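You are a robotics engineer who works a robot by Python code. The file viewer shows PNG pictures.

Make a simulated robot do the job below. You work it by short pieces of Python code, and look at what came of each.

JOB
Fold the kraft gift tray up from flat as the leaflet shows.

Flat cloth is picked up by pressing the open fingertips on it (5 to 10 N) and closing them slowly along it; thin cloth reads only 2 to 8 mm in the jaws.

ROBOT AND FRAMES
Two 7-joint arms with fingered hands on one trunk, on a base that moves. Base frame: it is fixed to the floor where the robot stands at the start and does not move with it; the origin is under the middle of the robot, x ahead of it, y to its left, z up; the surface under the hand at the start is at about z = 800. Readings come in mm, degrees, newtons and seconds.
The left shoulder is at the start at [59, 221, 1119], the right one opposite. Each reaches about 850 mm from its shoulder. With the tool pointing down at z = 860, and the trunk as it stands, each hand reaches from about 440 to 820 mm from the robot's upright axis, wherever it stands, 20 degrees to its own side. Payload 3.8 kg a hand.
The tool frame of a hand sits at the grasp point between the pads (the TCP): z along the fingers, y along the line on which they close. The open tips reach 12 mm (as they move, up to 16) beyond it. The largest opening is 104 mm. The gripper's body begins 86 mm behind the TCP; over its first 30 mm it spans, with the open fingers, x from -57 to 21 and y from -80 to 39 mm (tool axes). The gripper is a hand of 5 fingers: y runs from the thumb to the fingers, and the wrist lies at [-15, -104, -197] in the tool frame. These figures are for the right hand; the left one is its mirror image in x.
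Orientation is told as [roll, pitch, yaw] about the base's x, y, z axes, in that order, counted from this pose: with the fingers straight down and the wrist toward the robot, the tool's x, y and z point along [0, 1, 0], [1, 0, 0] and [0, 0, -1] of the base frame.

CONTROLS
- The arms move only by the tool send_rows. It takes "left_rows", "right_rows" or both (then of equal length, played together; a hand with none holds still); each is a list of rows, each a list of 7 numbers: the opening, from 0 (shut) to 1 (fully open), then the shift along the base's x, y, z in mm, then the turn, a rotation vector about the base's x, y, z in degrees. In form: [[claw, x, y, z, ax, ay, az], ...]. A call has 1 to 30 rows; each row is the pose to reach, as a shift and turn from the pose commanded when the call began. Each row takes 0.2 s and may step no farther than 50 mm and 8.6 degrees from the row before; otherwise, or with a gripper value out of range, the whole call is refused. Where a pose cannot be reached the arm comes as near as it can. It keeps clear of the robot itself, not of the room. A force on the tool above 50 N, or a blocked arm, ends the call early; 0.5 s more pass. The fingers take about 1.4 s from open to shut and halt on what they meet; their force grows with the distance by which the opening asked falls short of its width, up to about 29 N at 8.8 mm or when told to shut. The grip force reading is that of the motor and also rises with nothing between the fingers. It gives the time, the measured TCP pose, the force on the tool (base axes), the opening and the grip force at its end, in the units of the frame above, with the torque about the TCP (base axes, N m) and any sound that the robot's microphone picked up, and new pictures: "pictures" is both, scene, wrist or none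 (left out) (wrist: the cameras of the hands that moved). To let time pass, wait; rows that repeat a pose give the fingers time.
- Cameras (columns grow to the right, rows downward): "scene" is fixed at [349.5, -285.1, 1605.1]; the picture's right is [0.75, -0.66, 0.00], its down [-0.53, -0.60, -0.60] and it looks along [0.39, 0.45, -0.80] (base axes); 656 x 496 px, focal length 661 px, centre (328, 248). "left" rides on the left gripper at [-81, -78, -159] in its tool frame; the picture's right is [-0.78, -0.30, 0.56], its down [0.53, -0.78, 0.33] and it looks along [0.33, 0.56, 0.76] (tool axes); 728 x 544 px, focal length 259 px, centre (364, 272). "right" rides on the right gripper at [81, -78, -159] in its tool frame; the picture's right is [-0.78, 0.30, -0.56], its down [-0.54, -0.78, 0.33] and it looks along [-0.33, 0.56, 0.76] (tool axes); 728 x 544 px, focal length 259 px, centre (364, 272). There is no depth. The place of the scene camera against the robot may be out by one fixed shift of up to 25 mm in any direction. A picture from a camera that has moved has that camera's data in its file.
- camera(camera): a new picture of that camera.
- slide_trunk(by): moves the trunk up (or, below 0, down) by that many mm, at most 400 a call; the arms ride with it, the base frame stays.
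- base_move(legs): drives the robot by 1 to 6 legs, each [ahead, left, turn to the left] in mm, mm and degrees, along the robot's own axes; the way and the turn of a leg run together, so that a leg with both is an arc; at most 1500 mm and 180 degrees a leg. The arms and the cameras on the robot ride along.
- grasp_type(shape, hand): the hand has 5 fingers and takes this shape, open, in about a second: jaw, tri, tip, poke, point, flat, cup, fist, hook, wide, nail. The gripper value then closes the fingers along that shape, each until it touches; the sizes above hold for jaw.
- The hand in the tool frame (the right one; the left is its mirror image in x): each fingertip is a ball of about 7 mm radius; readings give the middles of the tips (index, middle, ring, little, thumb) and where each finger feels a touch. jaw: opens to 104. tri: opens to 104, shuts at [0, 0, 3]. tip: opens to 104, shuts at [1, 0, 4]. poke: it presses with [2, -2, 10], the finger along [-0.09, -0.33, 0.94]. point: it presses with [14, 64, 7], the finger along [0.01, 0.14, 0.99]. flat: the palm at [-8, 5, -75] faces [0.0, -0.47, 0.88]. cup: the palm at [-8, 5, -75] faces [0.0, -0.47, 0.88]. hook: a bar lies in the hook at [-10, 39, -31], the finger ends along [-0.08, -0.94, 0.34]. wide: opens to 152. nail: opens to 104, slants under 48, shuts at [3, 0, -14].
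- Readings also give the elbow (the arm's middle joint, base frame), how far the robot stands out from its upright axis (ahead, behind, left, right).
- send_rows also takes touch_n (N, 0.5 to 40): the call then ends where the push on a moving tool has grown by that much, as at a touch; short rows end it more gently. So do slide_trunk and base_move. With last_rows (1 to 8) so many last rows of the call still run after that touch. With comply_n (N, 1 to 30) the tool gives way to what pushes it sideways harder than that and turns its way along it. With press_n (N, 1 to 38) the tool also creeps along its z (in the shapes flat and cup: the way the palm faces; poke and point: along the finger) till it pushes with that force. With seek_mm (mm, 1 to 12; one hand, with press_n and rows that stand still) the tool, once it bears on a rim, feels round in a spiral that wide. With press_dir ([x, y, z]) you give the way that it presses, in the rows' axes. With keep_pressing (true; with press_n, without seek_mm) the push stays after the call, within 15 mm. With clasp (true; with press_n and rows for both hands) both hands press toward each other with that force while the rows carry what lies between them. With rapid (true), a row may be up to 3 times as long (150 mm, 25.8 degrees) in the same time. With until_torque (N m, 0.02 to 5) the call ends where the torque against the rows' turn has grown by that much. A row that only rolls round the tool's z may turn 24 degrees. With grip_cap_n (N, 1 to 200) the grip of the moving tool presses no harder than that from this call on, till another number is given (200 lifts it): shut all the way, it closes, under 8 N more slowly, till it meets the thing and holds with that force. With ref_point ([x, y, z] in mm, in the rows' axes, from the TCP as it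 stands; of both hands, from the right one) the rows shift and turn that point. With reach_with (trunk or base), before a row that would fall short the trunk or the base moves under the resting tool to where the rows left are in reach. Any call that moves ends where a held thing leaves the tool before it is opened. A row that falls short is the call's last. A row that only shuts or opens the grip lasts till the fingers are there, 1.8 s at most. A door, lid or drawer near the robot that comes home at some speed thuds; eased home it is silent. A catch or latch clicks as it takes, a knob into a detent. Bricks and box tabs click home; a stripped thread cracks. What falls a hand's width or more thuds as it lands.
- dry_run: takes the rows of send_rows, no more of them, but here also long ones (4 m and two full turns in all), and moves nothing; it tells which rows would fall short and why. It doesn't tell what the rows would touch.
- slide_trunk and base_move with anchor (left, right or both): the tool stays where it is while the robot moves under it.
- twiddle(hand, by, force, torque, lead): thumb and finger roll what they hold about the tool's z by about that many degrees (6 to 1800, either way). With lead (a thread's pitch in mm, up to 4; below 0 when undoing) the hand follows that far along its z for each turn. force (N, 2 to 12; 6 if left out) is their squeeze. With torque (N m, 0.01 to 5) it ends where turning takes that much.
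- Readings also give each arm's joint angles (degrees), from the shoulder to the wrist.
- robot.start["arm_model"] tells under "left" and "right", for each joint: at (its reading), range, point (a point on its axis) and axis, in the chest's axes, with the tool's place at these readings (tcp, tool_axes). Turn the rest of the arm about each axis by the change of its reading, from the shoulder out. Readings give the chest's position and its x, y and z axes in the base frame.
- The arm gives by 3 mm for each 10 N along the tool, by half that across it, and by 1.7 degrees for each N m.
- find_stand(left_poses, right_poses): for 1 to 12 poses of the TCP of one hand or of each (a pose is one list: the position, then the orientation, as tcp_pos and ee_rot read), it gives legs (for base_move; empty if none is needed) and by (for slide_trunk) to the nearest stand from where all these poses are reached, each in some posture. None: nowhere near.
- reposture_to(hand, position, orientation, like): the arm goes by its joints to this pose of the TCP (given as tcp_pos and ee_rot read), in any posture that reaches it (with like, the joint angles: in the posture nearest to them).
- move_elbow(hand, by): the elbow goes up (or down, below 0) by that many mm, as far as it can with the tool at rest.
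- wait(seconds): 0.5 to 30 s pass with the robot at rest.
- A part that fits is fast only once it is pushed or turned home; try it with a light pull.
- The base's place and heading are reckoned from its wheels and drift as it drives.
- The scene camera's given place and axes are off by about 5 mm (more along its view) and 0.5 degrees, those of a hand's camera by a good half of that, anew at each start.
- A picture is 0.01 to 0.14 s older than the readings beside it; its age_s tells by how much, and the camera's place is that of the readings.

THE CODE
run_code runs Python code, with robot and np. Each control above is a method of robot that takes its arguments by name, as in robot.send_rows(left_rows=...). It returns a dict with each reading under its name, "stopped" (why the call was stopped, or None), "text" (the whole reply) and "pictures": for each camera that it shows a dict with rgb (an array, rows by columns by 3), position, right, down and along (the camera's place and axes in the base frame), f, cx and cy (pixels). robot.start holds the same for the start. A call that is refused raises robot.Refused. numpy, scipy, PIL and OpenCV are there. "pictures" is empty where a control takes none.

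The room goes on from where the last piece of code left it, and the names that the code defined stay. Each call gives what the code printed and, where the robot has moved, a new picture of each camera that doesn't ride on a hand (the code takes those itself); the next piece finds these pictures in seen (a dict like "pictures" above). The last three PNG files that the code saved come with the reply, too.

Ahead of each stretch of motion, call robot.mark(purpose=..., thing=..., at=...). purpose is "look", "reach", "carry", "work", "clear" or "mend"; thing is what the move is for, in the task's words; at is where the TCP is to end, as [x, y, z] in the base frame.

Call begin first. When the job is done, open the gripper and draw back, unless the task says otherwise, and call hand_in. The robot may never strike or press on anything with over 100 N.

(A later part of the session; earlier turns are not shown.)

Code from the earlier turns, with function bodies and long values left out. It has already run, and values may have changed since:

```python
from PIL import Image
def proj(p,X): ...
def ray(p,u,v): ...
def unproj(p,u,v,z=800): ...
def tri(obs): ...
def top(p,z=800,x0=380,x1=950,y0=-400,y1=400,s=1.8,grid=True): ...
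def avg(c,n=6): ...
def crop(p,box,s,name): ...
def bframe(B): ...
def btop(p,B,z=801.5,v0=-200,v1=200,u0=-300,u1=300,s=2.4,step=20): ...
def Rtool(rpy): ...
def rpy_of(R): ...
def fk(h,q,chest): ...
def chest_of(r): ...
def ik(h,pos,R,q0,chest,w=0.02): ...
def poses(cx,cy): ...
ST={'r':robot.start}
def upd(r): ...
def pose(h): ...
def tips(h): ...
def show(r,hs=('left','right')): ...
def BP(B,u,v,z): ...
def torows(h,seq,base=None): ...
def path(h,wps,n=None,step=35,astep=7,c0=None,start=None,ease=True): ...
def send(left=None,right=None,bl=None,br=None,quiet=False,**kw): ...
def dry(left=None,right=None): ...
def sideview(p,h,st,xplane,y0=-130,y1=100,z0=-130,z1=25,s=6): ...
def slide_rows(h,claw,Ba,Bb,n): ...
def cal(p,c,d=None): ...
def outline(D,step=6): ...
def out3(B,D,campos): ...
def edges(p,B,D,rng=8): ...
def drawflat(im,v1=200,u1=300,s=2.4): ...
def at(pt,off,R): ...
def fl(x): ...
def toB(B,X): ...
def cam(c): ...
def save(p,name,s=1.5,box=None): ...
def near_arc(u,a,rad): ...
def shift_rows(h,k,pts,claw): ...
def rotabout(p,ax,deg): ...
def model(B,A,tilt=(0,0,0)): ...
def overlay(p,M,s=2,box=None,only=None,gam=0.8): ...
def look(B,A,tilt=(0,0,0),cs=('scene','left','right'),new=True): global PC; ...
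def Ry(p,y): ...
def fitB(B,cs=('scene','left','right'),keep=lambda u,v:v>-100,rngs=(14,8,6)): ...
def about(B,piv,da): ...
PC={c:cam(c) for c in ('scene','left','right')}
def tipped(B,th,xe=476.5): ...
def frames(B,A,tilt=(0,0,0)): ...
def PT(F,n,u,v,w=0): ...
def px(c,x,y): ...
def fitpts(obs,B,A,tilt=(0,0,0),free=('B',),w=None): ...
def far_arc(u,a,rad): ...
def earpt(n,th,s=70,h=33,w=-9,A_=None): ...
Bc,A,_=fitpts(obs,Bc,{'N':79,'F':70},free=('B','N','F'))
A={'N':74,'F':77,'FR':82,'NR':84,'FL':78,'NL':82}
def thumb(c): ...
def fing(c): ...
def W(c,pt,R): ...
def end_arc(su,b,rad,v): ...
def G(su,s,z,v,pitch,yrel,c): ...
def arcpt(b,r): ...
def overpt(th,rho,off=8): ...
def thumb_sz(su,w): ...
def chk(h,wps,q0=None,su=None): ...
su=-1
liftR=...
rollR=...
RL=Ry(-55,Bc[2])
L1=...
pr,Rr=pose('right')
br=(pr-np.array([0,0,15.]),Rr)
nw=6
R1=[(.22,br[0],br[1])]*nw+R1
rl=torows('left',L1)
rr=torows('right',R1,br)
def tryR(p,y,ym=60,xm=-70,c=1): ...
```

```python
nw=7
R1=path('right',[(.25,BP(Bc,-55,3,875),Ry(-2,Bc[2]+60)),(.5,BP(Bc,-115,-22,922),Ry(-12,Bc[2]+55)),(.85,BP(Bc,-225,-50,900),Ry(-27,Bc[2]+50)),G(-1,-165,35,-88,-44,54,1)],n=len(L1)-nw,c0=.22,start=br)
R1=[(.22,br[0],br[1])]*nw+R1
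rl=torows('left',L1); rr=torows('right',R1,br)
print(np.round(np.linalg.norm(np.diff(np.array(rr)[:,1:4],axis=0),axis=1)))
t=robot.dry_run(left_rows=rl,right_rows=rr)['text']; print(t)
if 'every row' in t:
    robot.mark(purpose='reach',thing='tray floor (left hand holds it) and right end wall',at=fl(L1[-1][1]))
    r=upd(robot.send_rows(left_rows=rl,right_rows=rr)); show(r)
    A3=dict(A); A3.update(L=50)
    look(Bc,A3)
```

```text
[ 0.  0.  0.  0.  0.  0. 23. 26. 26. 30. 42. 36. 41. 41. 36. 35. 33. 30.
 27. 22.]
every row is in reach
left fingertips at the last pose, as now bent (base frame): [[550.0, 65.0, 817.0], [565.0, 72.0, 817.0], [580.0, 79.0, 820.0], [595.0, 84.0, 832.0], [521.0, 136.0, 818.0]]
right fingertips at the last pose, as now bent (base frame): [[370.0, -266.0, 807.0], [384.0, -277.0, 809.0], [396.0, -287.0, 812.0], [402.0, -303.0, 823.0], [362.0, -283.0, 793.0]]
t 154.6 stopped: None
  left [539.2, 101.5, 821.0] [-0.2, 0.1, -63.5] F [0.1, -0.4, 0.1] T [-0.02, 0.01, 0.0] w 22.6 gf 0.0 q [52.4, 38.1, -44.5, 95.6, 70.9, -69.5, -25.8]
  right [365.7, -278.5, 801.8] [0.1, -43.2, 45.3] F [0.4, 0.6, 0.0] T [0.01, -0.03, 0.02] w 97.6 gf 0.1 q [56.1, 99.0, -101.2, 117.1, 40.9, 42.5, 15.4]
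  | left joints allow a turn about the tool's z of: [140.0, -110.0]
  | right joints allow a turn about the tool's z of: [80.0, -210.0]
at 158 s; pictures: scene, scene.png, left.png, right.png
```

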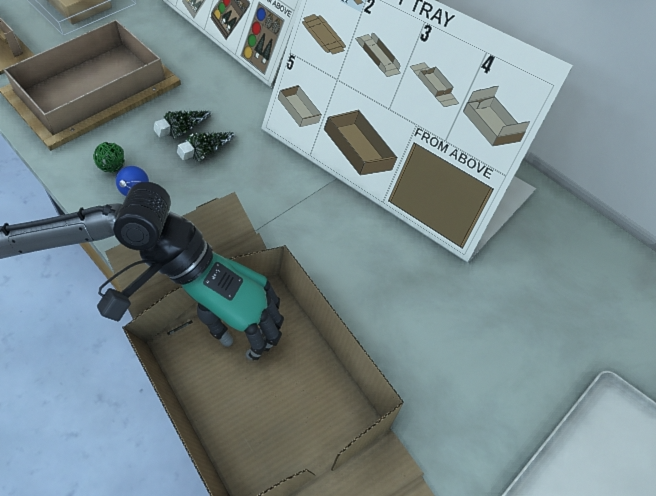

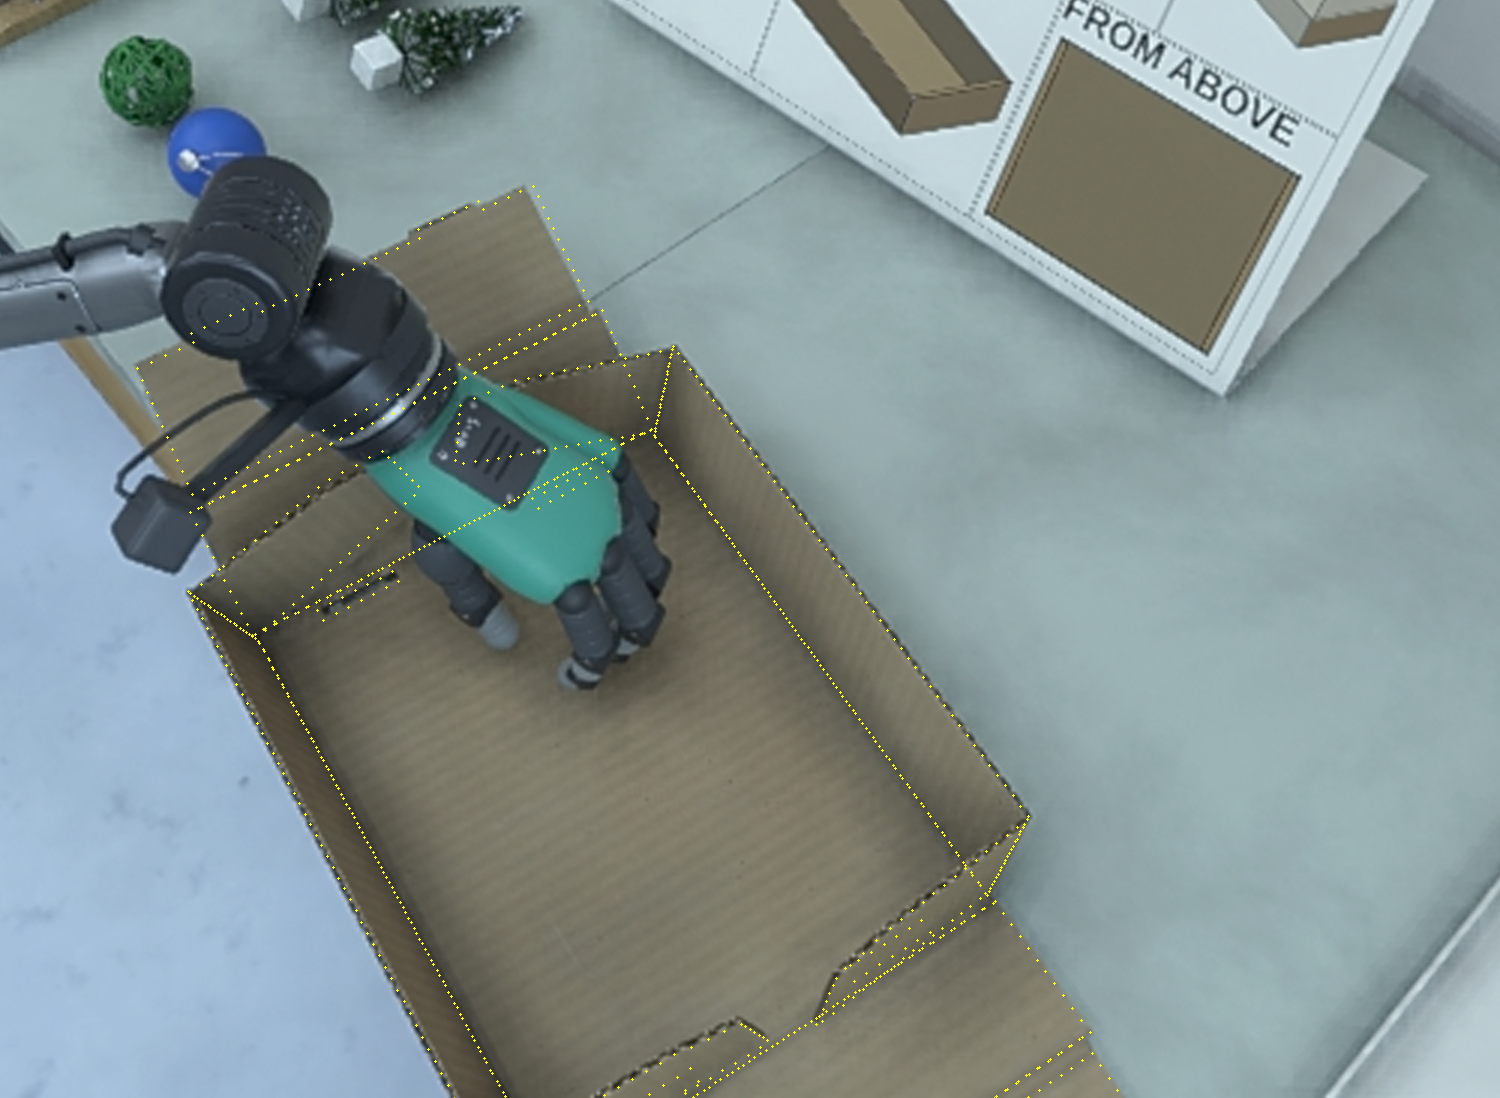

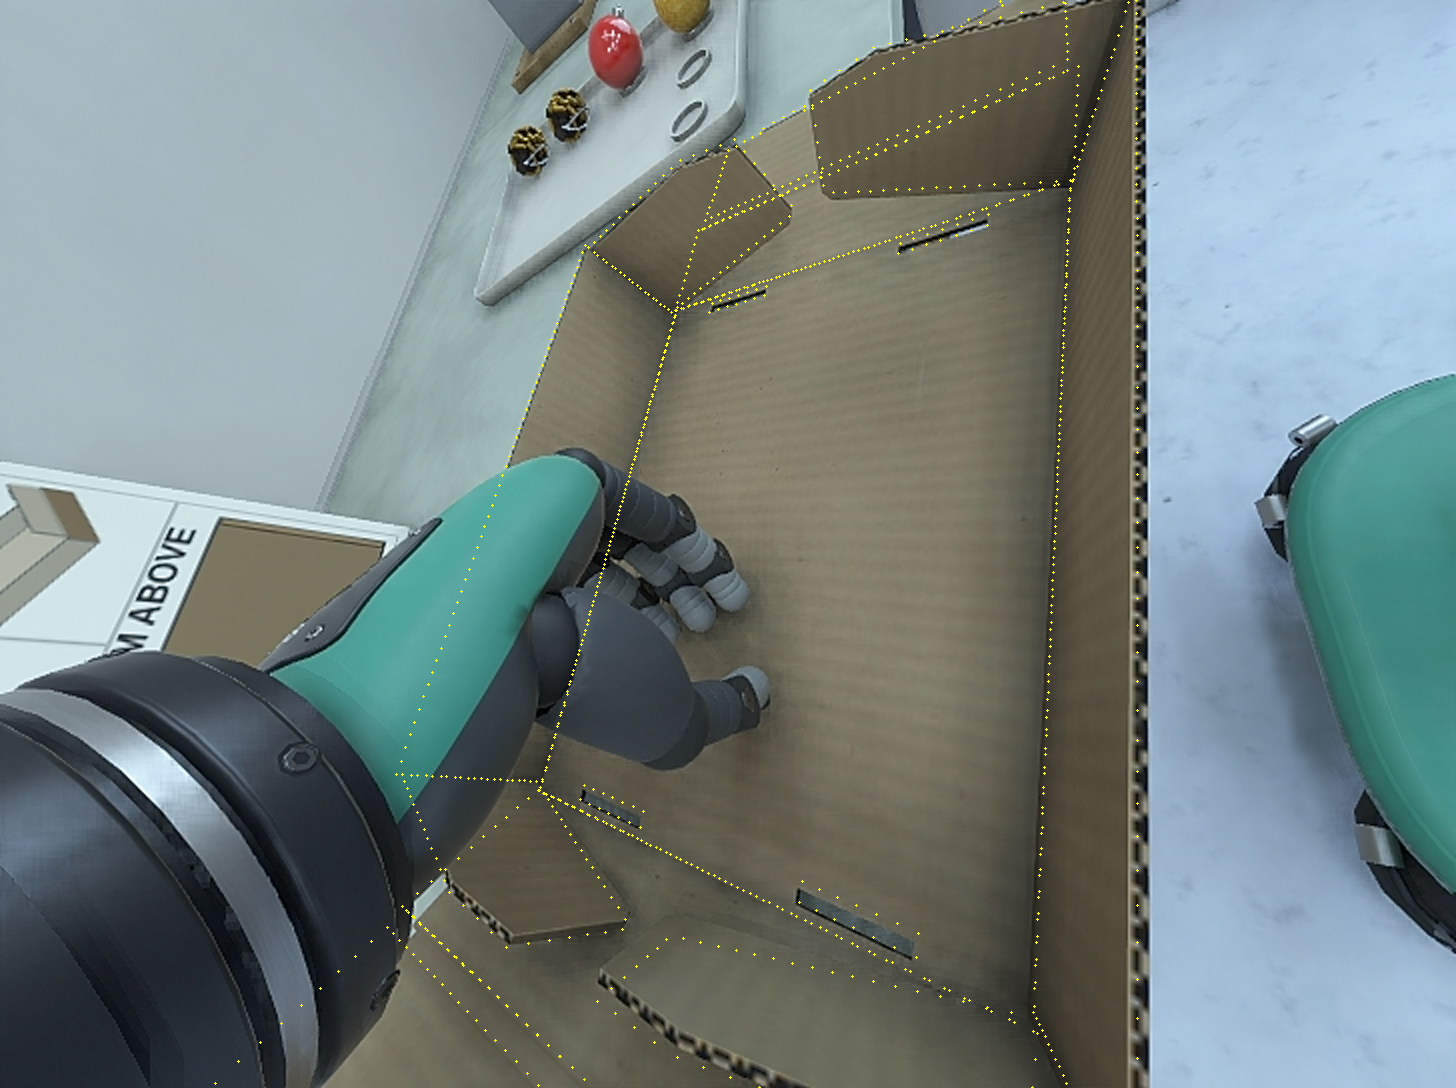

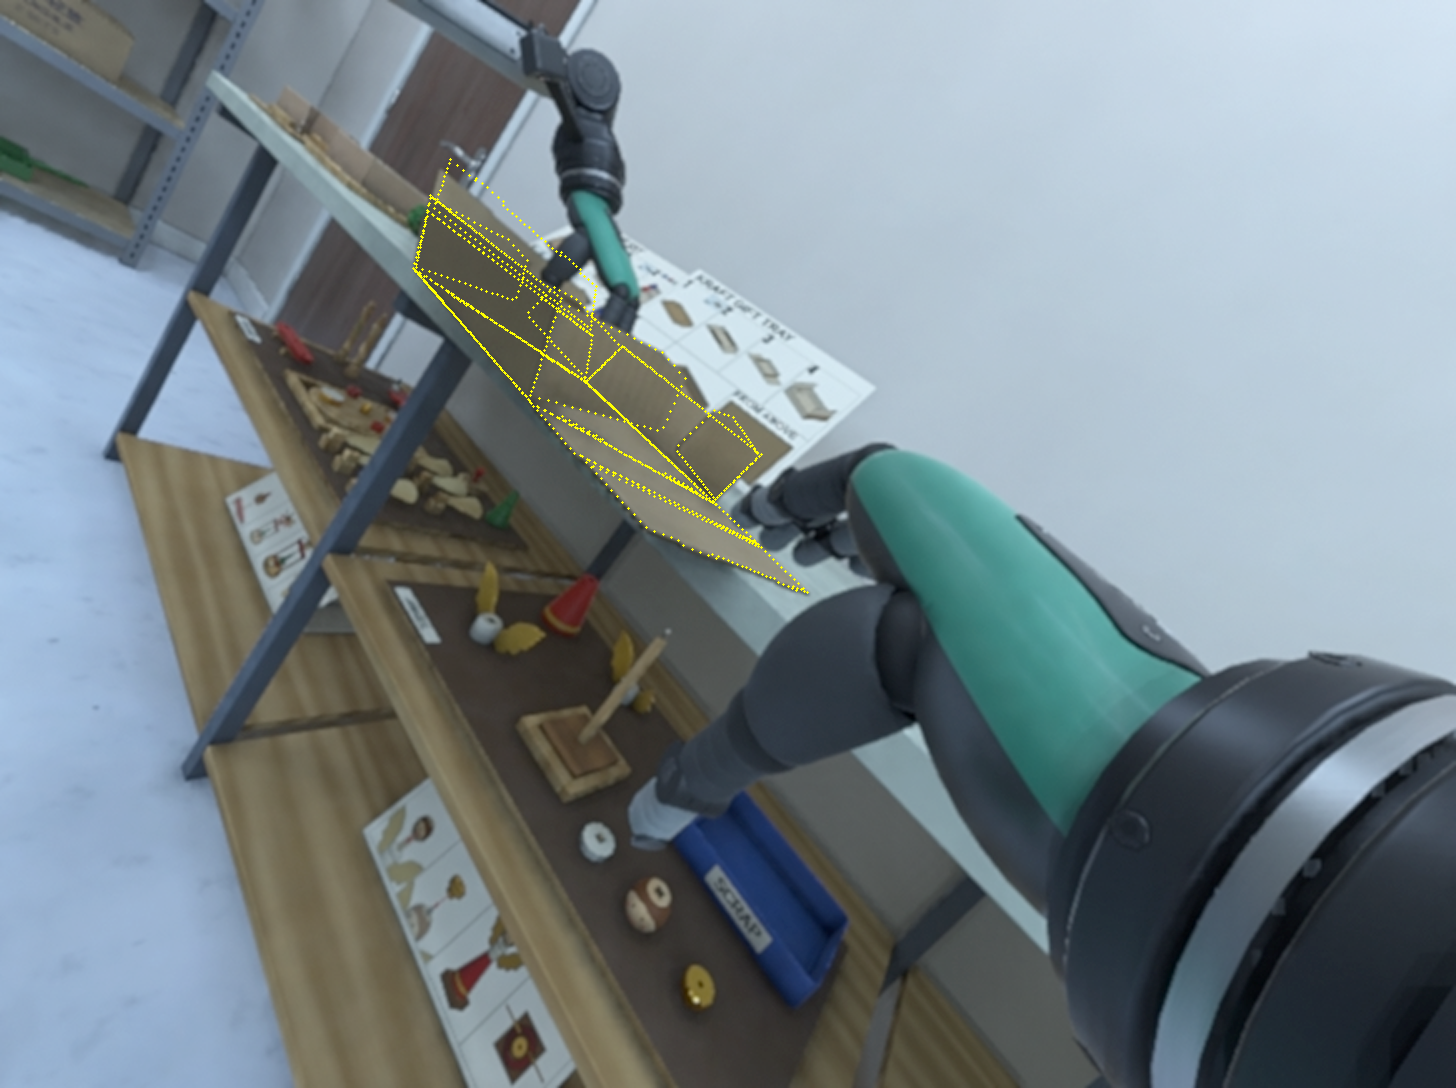

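```python
A.update(L=46,NL=73)
print(ST['r']['right_elbow'],ST['r']['chest position'])
su=-1
def mk(p,y,c=1):
    return [G(su,-158,-18,-88,p,y,c),G(su,-116,-16,-80,p,y,c),G(su,*arcpt(10,113),-78,p,y,c),G(su,*arcpt(28,112),-72,p+2,y+(90-y)*.17,c),G(su,*arcpt(46,111),-58,(p-33)/2,y+(90-y)*.4,.95),G(su,*arcpt(64,110),-36,-35,y+(90-y)*.73,.9)]+liftR[6:]
for p,y in ((-48,54),(-45,54),(-45,60),(-42,60),(-45,70)):
    s=path('right',mk(p,y),c0=1,step=25,astep=6)
    print(p,y,len(s),robot.dry_run(right_rows=torows('right',s+rollR))['text'].split('\n')[0])
chk('right',mk(-45,54)+rollR,su=su)
```

```text
[41.3, -513.6, 1130.8] [18.6, -0.7, 1132.2]
-48 54 14 every row is in reach
-45 54 14 every row is in reach
-45 60 13 every row is in reach
-42 60 13 every row is in reach
-45 70 14 every row is in reach
[ 371. -270.  745.] 1 q [  52.   88. -104.  107.   47.   49.    7.] err 0.0 0.0 elbow [  79. -513. 1091.] thumb [-230. -101. -133.]
[ 385. -230.  747.] 1 q [  53.   84. -103.  111.   53.   43.    1.] err 0.0 0.0 elbow [  92. -510. 1079.] thumb [-188.  -99. -125.]
[ 388. -225.  783.] 1 q [  55.   89. -101.  117.   52.   39.    3.] err 0.0 0.0 elbow [  77. -514. 1099.] thumb [-183.  -63. -123.]
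[ 399. -218.  817.] 1 q [ 58.  92. -95. 119.  37.  33.  21.] err 0.0 0.0 elbow [  69. -515. 1112.] thumb [-178.  -27. -111.]
[ 421. -202.  849.] 0.95 q [ 64.  90. -89. 118.   9.  30.  52.] err 0.0 0.0 elbow [  81. -514. 1110.] thumb [-162.    9.  -85.]
[ 457. -179.  873.] 0.9 q [ 77.  80. -91. 109. -15.  38.  80.] err 0.0 0.0 elbow [ 131. -504. 1095.] thumb [-137.   38.  -45.]
[ 484. -158.  884.] 0.88 q [ 83.  70. -92. 100. -21.  46.  86.] err 0.0 0.0 elbow [ 178. -487. 1088.] thumb [-113.   51.  -15.]
[ 495. -137.  888.] 0.85 q [ 84.  66. -92.  97. -22.  47.  88.] err 0.0 0.0 elbow [ 199. -476. 1085.] thumb [-89.  56.  -6.]
[ 499. -116.  888.] 0.75 q [ 84.  63. -92.  97. -23.  44.  90.] err 0.0 0.0 elbow [ 209. -470. 1084.] thumb [-63.  59.  -6.]
[502. -90. 880.] 0.6 q [ 84.  60. -93.  97. -24.  41.  90.] err 0.0 0.0 elbow [ 223. -460. 1078.] thumb [-31.  55.  -6.]
[505. -74. 866.] 0.46 q [ 86.  57. -95.  96. -27.  38.  93.] err 0.0 0.0 elbow [ 237. -450. 1079.] thumb [-10.  46.  -6.]
[505. -74. 853.] 0.38 q [  99.   52. -108.   98.  -42.   36.  112.] err 0.0 0.0 elbow [ 260. -434. 1115.] thumb [-9. 41. -6.]
[504. -79. 841.] 0.26 q [ 107.   47. -116.   98.  -50.   37.  124.] err 0.0 0.0 elbow [ 276. -417. 1141.] thumb [-10.  34.  -6.]
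[503. -87. 833.] 0.09 q [ 110.   44. -120.   97.  -54.   39.  130.] err 0.0 0.0 elbow [ 284. -406. 1154.] thumb [-9. 28. -6.]
at 162 s; pictures: scene
```

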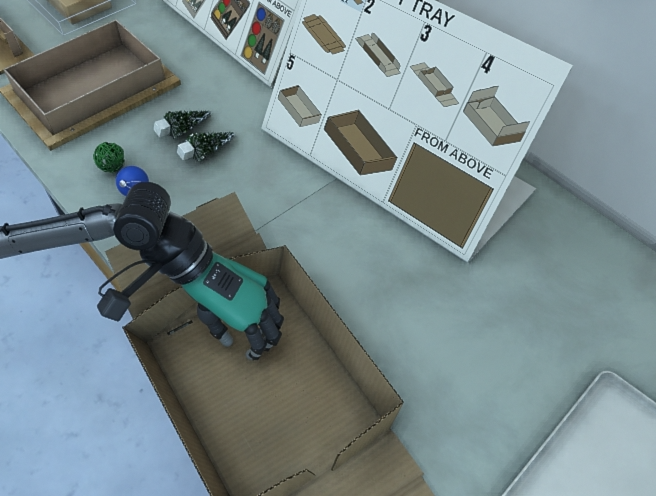

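```python
robot.mark(purpose='work',thing='hold the tray floor down',at=fl(BP(Bc,55,2,813)))
r=upd(robot.send_rows(left_rows=[[.22,0,0,-3,0,0,0],[.22,0,0,-6,0,0,0]],press_n=25,keep_pressing=True)); show(r,('left',))
w=mk(-48,54)
s=path('right',w,c0=1,step=17,astep=5)
print(len(s)); t=dry(right=s)['text']
if 'every row' in t and r['stopped'] is None:
    robot.mark(purpose='work',thing='fold the right end wall up',at=fl(s[-1][1]))
    r=send(right=s)
    print(np.round(toB(Bc,tips('right'))))
    A3=dict(A); A3.update(R=90,R1=4,R2=4,NR=90,FR=90)
    look(Bc,A3)
```

```text
t 163.7 stopped: None
  left [538.5, 99.8, 814.7] [0.1, -0.3, -63.4] F [0.3, 1.2, 22.4] T [0.11, 0.18, 0.01] w 23.9 gf 0.0 q [51.6, 37.9, -44.6, 94.9, 70.6, -68.2, -26.7]
  | left_still pressing with: 25
  | left_touch: [[-10.5, 18.8, 12.2], [7.3, 15.7, 12.1], -, -, [-2.6, -23.0, 11.7]]
  | left joints allow a turn about the tool's z of: [140.0, -110.0]
20
every row is in reach
right fingertips at the last pose, as now bent (base frame): [[499.0, -86.0, 917.0], [515.0, -88.0, 916.0], [531.0, -92.0, 919.0], [545.0, -107.0, 934.0], [489.0, -186.0, 855.0]]
t 168.9 stopped: None
  left [539.3, 100.8, 814.7] [-0.1, -0.4, -63.6] F [1.6, 2.3, 23.9] T [0.12, 0.19, -0.06] w 22.9 gf 0.1 q [51.8, 37.7, -44.6, 94.7, 70.6, -68.4, -26.8]
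  right [495.5, -137.1, 887.9] [-0.3, -33.0, 81.3] F [0.0, -1.3, -0.5] T [0.02, -0.01, 0.03] w 90.0 gf 0.0 q [78.6, 65.7, -85.0, 96.7, -25.7, 47.7, 90.3]
  | left_still pressing with: 25
  | left_touch: [[-10.5, 19.9, 12.1], -, -, -, [-2.8, -23.1, 12.0]]
  | right_touch: [-, [-10.3, 53.6, 8.7], -, -, -]
  | right joints allow a turn about the tool's z of: [40.0, -300.0]
[[-146.  -11.  906.]
 [-144.    4.  911.]
 [-143.   21.  916.]
 [-155.   36.  927.]
 [-222.   -6.  860.]]
at 169 s; pictures: scene, scene.png, left.png, right.png
```

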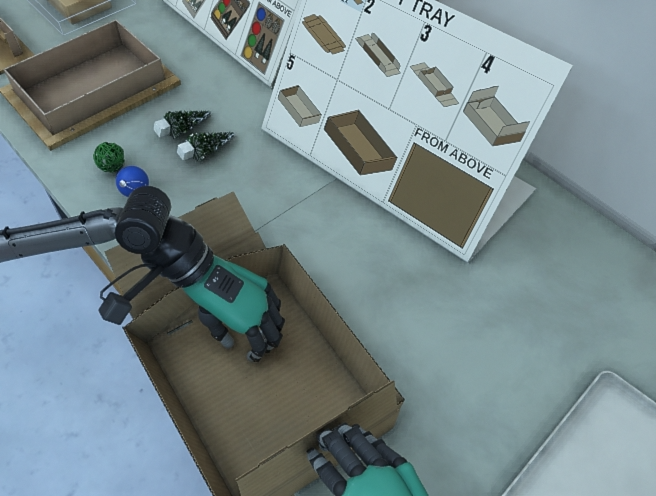

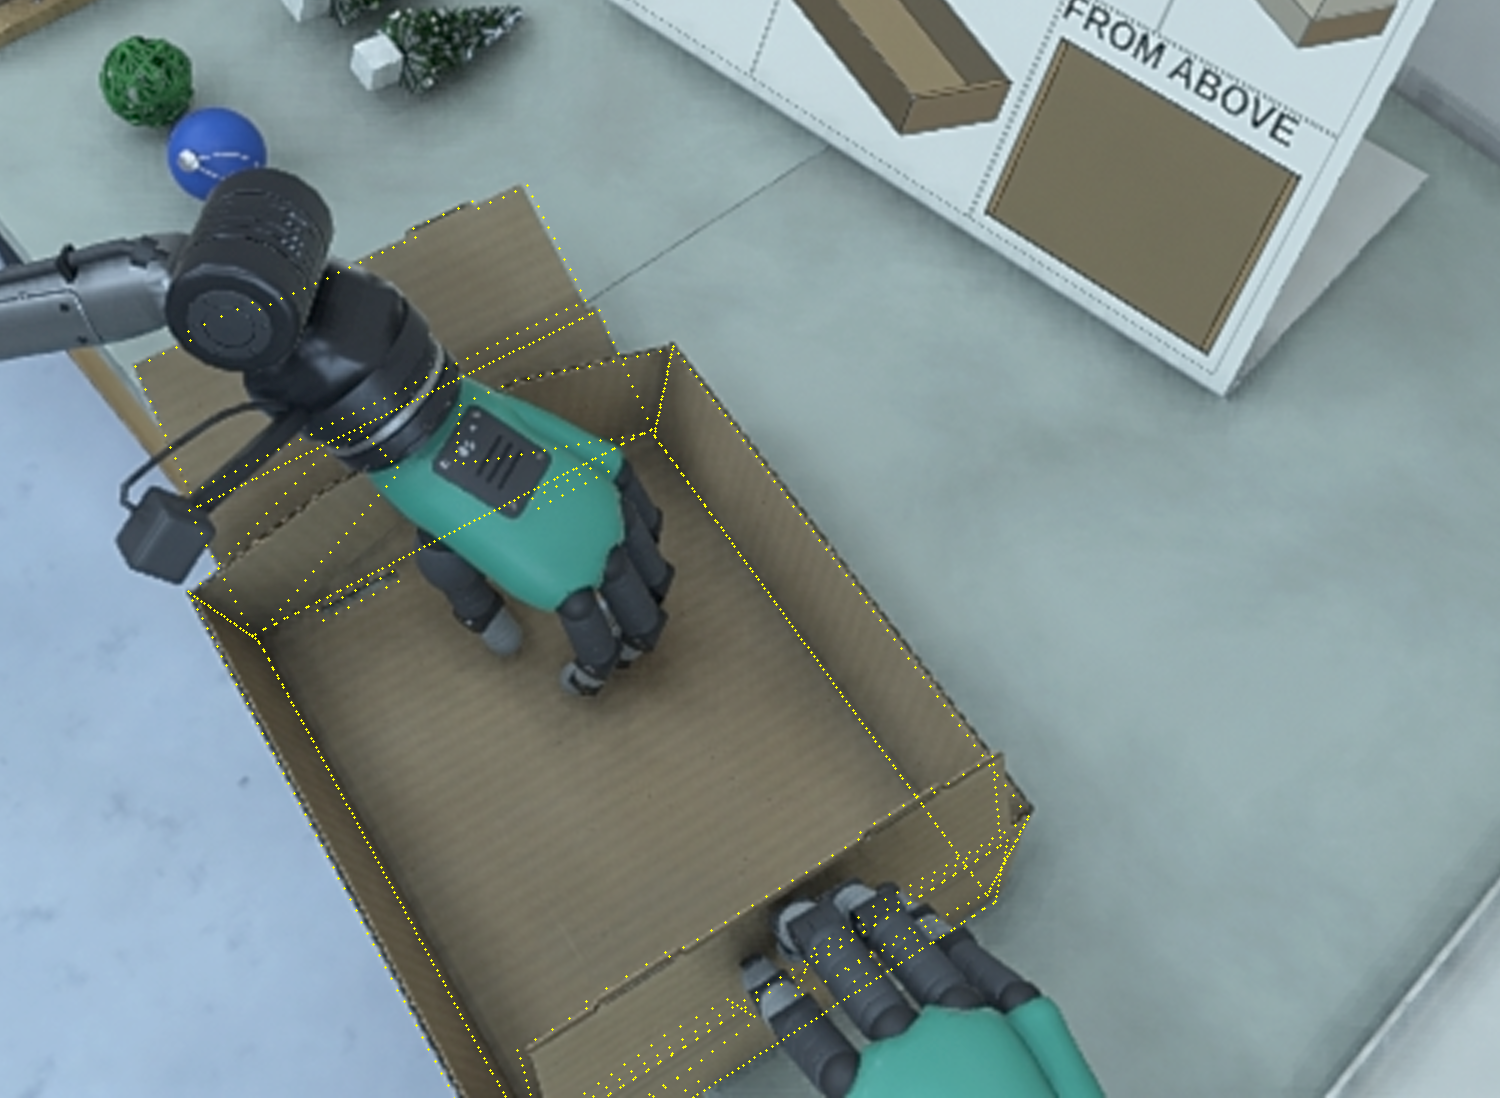

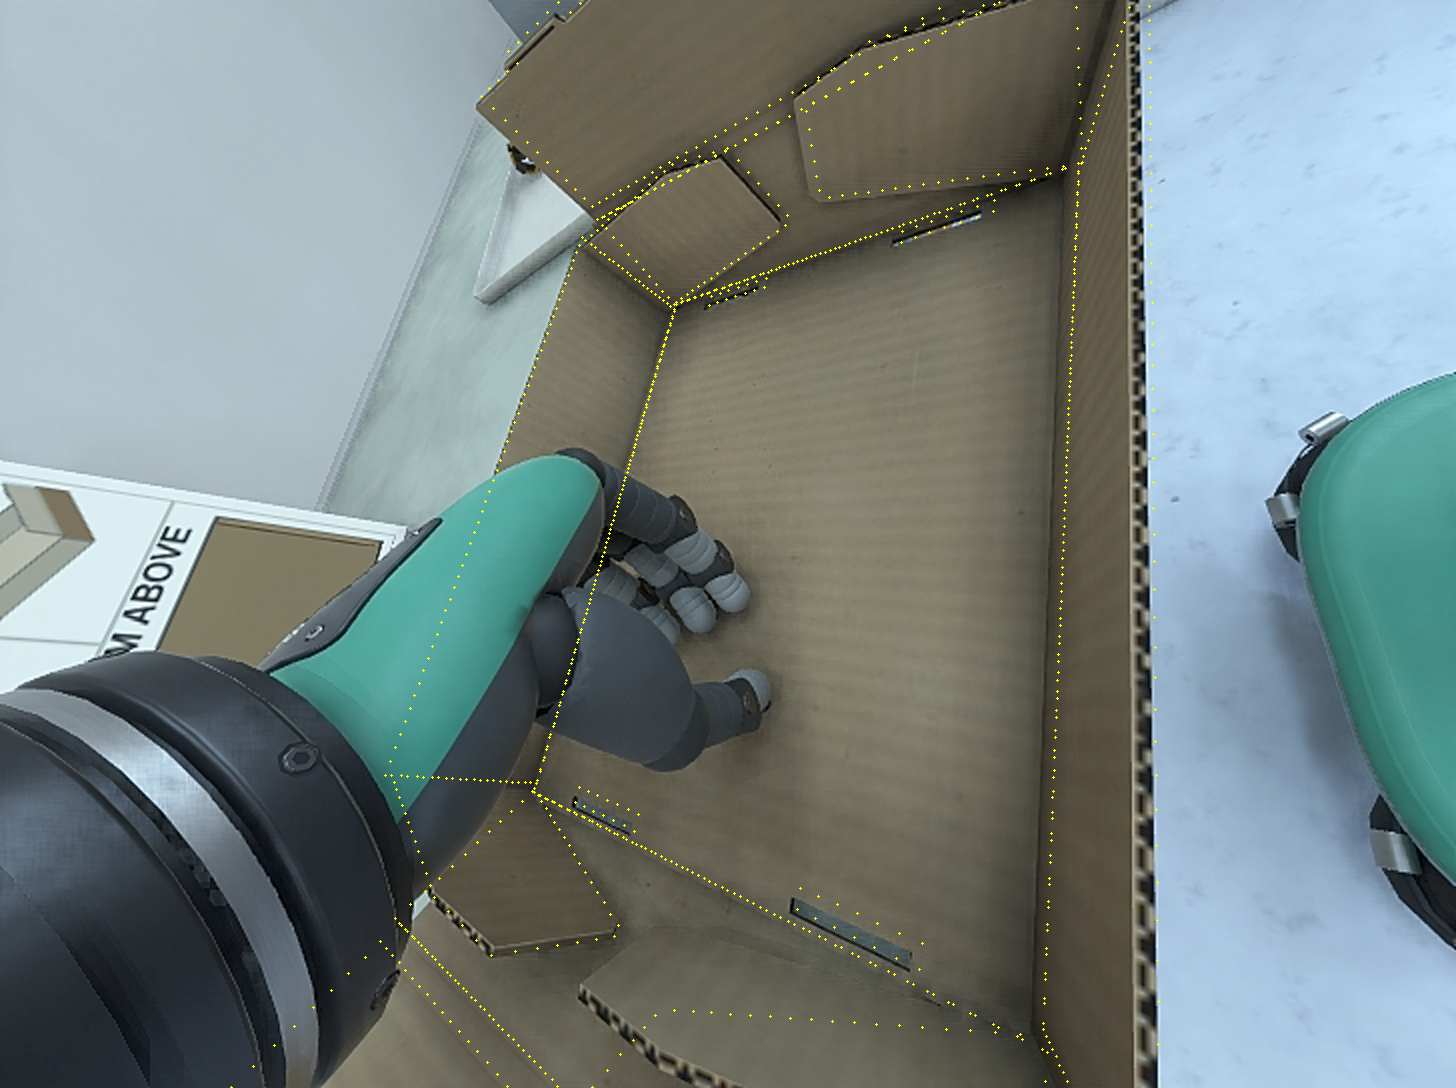

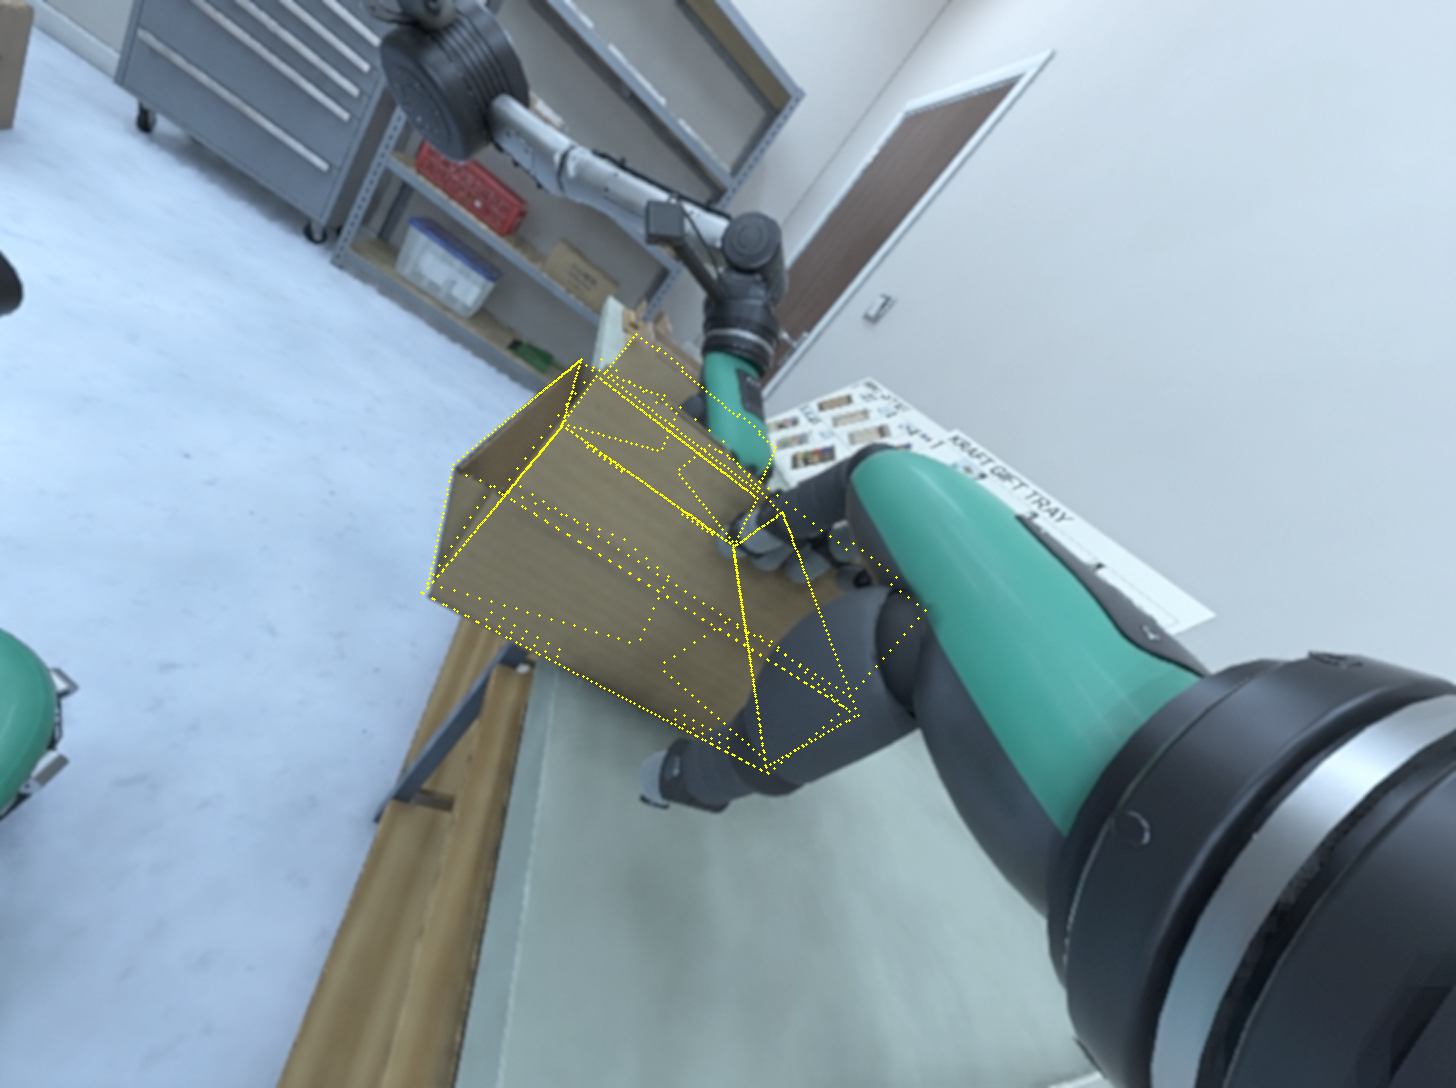

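```python
obs=[('scene','F',-135,164.2,1032,808),('scene','F',135,164.2,673,345),('scene','N',135,-164.2,188,591),('scene','R2',-269,95.4,1002,755),('scene','R2',-269,-95.4,528,1048),
('scene','L2',269,95.4,522,185),('left','R2',-269,95.4,477,105),('right','N',-135,-164.2,455,466),('right','N',135,-164.2,581,360),('right','R',-139,-102.5,430,597),('right','R2',-269,-95.4,600,375),
('left','floor',-132,-36,893,243),('left','floor',-132,-73,982,216),('left','floor',132,-36,792,906),('left','floor',132,-73,911,962),
('left','NR',-232.2,-146.3,795,99),('left','NL',232.2,-146.3,580,988),('left','FL',232.2,146.3,497,952)]
Bn,An,_=fitpts(obs,Bc,A3,free=('B','N','F','R','R2','L','NR','NL','FL'))
```

```text
B [532.5  47.4  -8.4] A {'N': 71.8, 'F': 78.2, 'FR': 90.0, 'NR': 93.4, 'FL': 79.1, 'NL': 86.2, 'L': 39.3, 'R': 81.0, 'R1': 4.0, 'R2': 21.7} tilt [0 0 0] rms 0.67 max 2.1
at 169 s; pictures: none, as the robot has not moved
```

```python
def crop(c,box,s,name,M=None,gain=1.5):
    im=PC[c]['rgb']
    if M is None:
        a=Image.fromarray(np.clip(np.array(im,float)*gain,0,255).astype('uint8')).crop(box); a=a.resize((a.width*s,a.height*s),Image.BICUBIC)
    else:
        P=dict(PC[c]); P['rgb']=np.clip(np.array(im,float)*gain,0,255).astype('uint8'); a=Image.fromarray(overlay(P,M,s=s,box=box))
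    a.save(name)
crop('right',(190,160,390,380),5,'a.png')
crop('left',(220,0,600,170),4,'b.png')
crop('right',(190,160,390,380),5,'c.png',model(Bn,An))
```

```text
at 169 s; pictures: a.png, b.png, c.png
```

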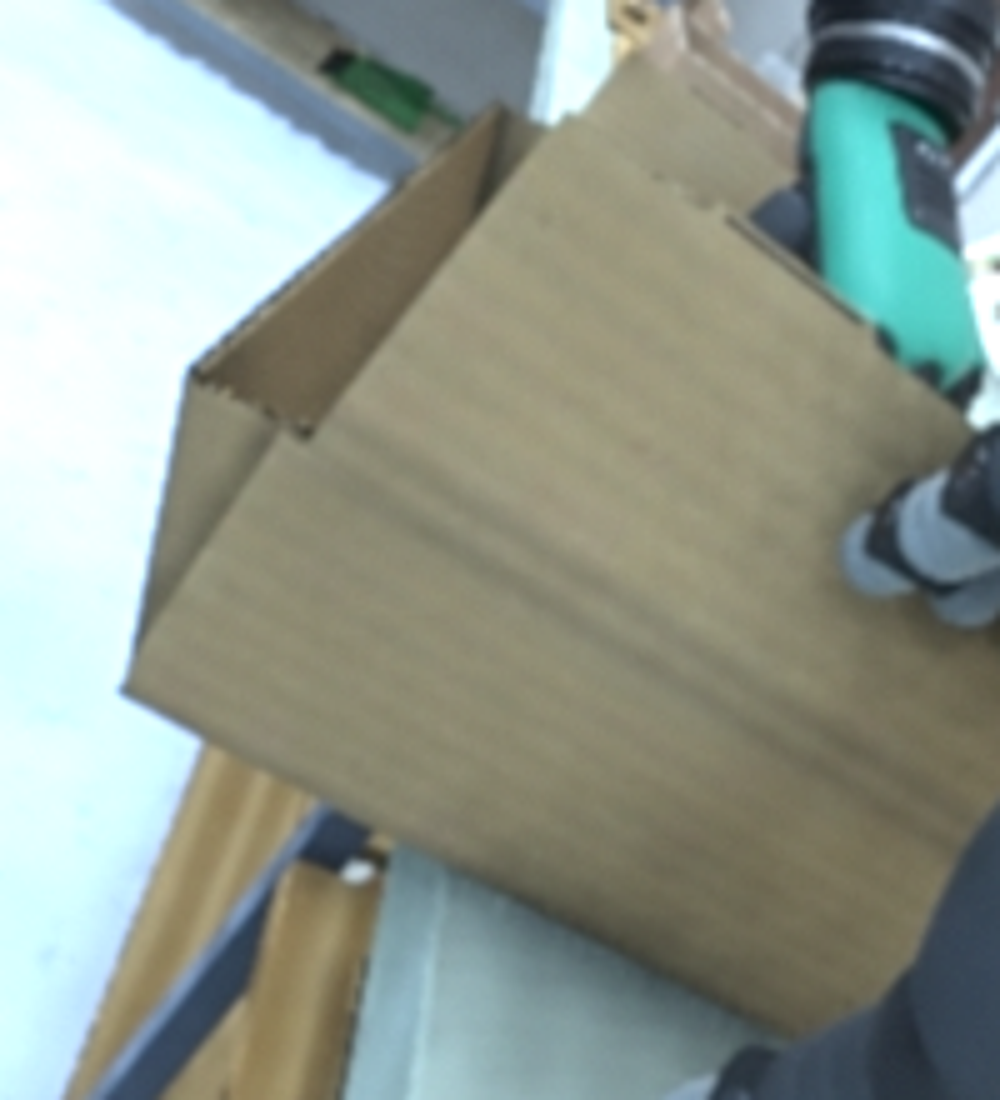

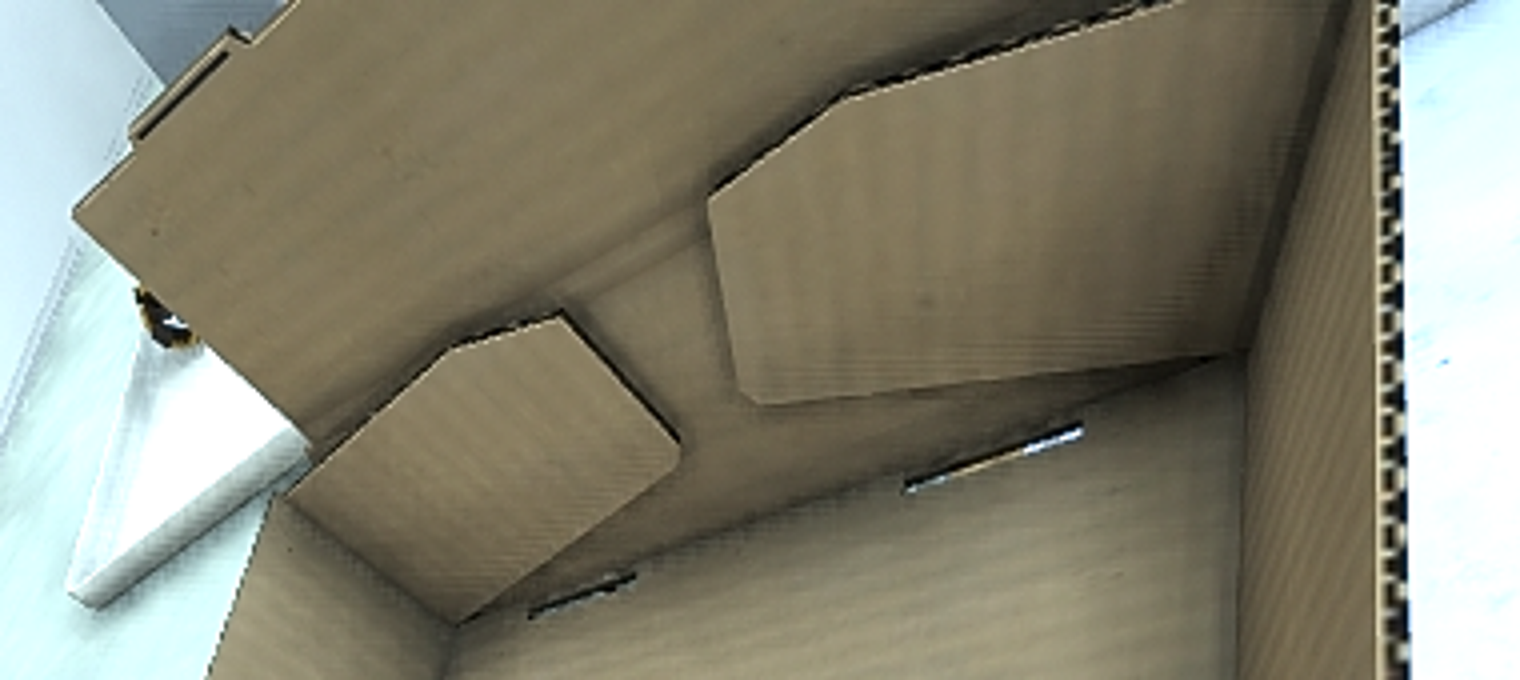

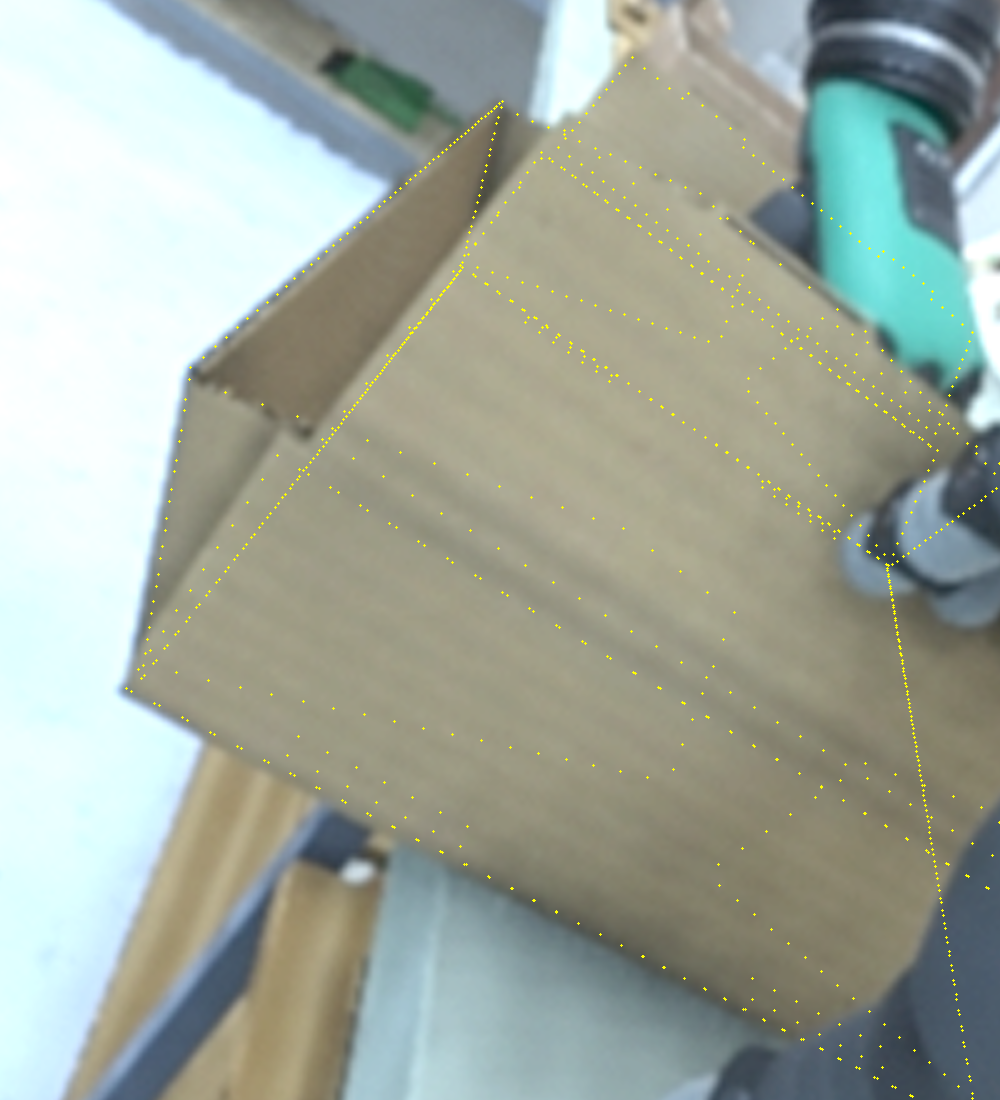

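```python
obs2=obs+[('right','R',-202,-102.5,490.8,490.8),('right','R',-202,-98.8,503.5,495.5),('right','R',(-202,-90),(-202,90),380+2*830/5,320+2*765/5),('left','R',-202,98.8,440+2*312/4,2*445/4),('left','FR',-232.2,146.3,440+2*562/4,2*313/4)]
Bn,An,_=fitpts(obs2,Bc,A3,free=('B','N','F','R','R2','L','NR','FR','NL','FL'))
print(np.round(toB(Bn,tips('right')),1))
```

```text
B [532.1  47.5  -8.3] A {'N': 72.1, 'F': 77.8, 'FR': 90.3, 'NR': 92.9, 'FL': 79.2, 'NL': 86.2, 'L': 40.3, 'R': 88.1, 'R1': 4.0, 'R2': 5.9} tilt [0 0 0] rms 0.89 max 4.6
[[-147.6  -14.7  905.8]
 [-146.1    1.   911. ]
 [-144.8   17.1  915.8]
 [-156.5   32.3  926.9]
 [-223.6   -9.8  860.1]]
at 169 s; pictures: none, as the robot has not moved
```

```python
Bc=Bn; A.update(N=72,F=78,FR=90,NR=92,FL=79,NL=86,L=40,R=88,R1=5,R2=5)
print(ST['r']['right_fingertips'],ST['r']['right_grip_width'],ST['r']['left_fingertips'])
r=upd(robot.wait(seconds=0.5)); print(r['right_fingertips'],r['right_grip_width'],r['right_force'],r['right_touch'])
```

```text
[[5.5, 43.6, 6.9], [-10.2, 47.7, 3.5], [-26.3, 51.5, 0.3], [-41.7, 47.8, -15.2], [0.1, -45.1, 3.9]] 90.0 [[-5.4, 17.3, 3.9], [10.9, 18.5, 4.0], [27.5, 19.1, -0.1], [42.7, 20.6, -13.1], [0.0, -19.3, 2.7]]
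[[6.2, 47.9, 6.3], [-10.5, 51.3, 4.0], [-26.3, 51.5, 0.3], [-41.7, 47.8, -15.2], [0.0, -52.8, 3.1]] 91.6 [-0.8, -0.5, 0.1] [None, [-11.2, 57.3, 9.0], None, None, None]
at 170 s; pictures: scene
```

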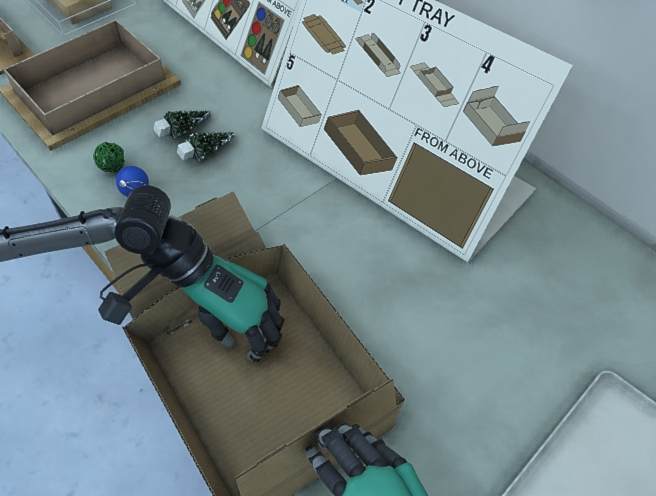

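```python
su=-1
w=[G(su,*overpt(30,40),-14,-33,90,.75),G(su,*overpt(60,40),-14,-33,90,.6),G(su,*overpt(90,40),-14,-30,90,.47)]
s=path('right',w,c0=.85,n=10,ease=False)
for x in s: print(round(x[0],3),np.round(toB(Bc,x[1])),thumb_sz(su,x))
t=dry(right=s)['text']
if 'every row' in t:
    robot.mark(purpose='work',thing='fold the right inner wall over',at=fl(s[-1][1]))
    r=send(right=s+[s[-1]])
    print(r['right_fingertips']); print(np.round(toB(Bc,tips('right'))))
    A3=dict(A); A3.update(R=90,R1=45,R2=45,NR=92,FR=92)
    look(Bc,A3)
```

```text
0.819 [-181.   -9.  888.] [-82.  57. -10.]
0.788 [-174.   -8.  888.] [-74.  58.  -9.]
0.757 [-166.   -8.  888.] [-65.  59.  -8.]
0.72 [-159.   -8.  888.] [-57.  59.  -8.]
0.68 [-152.   -8.  886.] [-48.  59.  -8.]
0.64 [-145.   -8.  883.] [-39.  57.  -8.]
0.6 [-139.   -8.  880.] [-31.  55.  -8.]
0.557 [-133.   -8.  876.] [-24.  53.  -8.]
0.513 [-128.   -8.  871.] [-17.  50.  -8.]
0.47 [-123.   -8.  865.] [-11.  45.  -8.]
every row is in reach
right fingertips at the last pose, as now bent (base frame): [[509.0, -28.0, 883.0], [526.0, -28.0, 887.0], [541.0, -34.0, 890.0], [555.0, -46.0, 902.0], [501.0, -117.0, 836.0]]
t 172.3 stopped: None
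  left [538.7, 101.8, 815.0] [0.4, 0.0, -63.4] F [1.5, 3.3, 26.3] T [0.37, 0.27, -0.1] w 21.3 gf 0.0 q [52.3, 37.9, -44.5, 95.2, 70.5, -69.0, -26.4]
  right [507.6, -75.7, 872.1] [-0.3, -30.5, 81.7] F [0.1, -4.2, 10.6] T [0.25, -0.16, -0.06] w 49.1 gf 0.1 q [83.6, 56.7, -91.2, 96.0, -29.5, 39.7, 95.7]
  | left_still pressing with: 25
  | left_touch: [[-10.7, 19.9, 11.8], -, -, -, [-4.7, -21.4, 12.0]]
  | right_touch: [[9.7, 33.2, 12.4], [-8.6, 27.8, 10.8], -, -, -]
  | right joints allow a turn about the tool's z of: [50.0, -360.0]
[[6.0, 31.4, 4.4], [-11.0, 30.1, 2.8], [-27.4, 31.9, -0.4], [-41.6, 33.7, -12.0], [-0.4, -31.9, 3.6]]
[[ -96.  -12.  884.]
 [ -98.    5.  885.]
 [ -98.   21.  889.]
 [-103.   35.  900.]
 [-151.   -6.  853.]]
at 172 s; pictures: scene, scene.png, left.png, right.png
```

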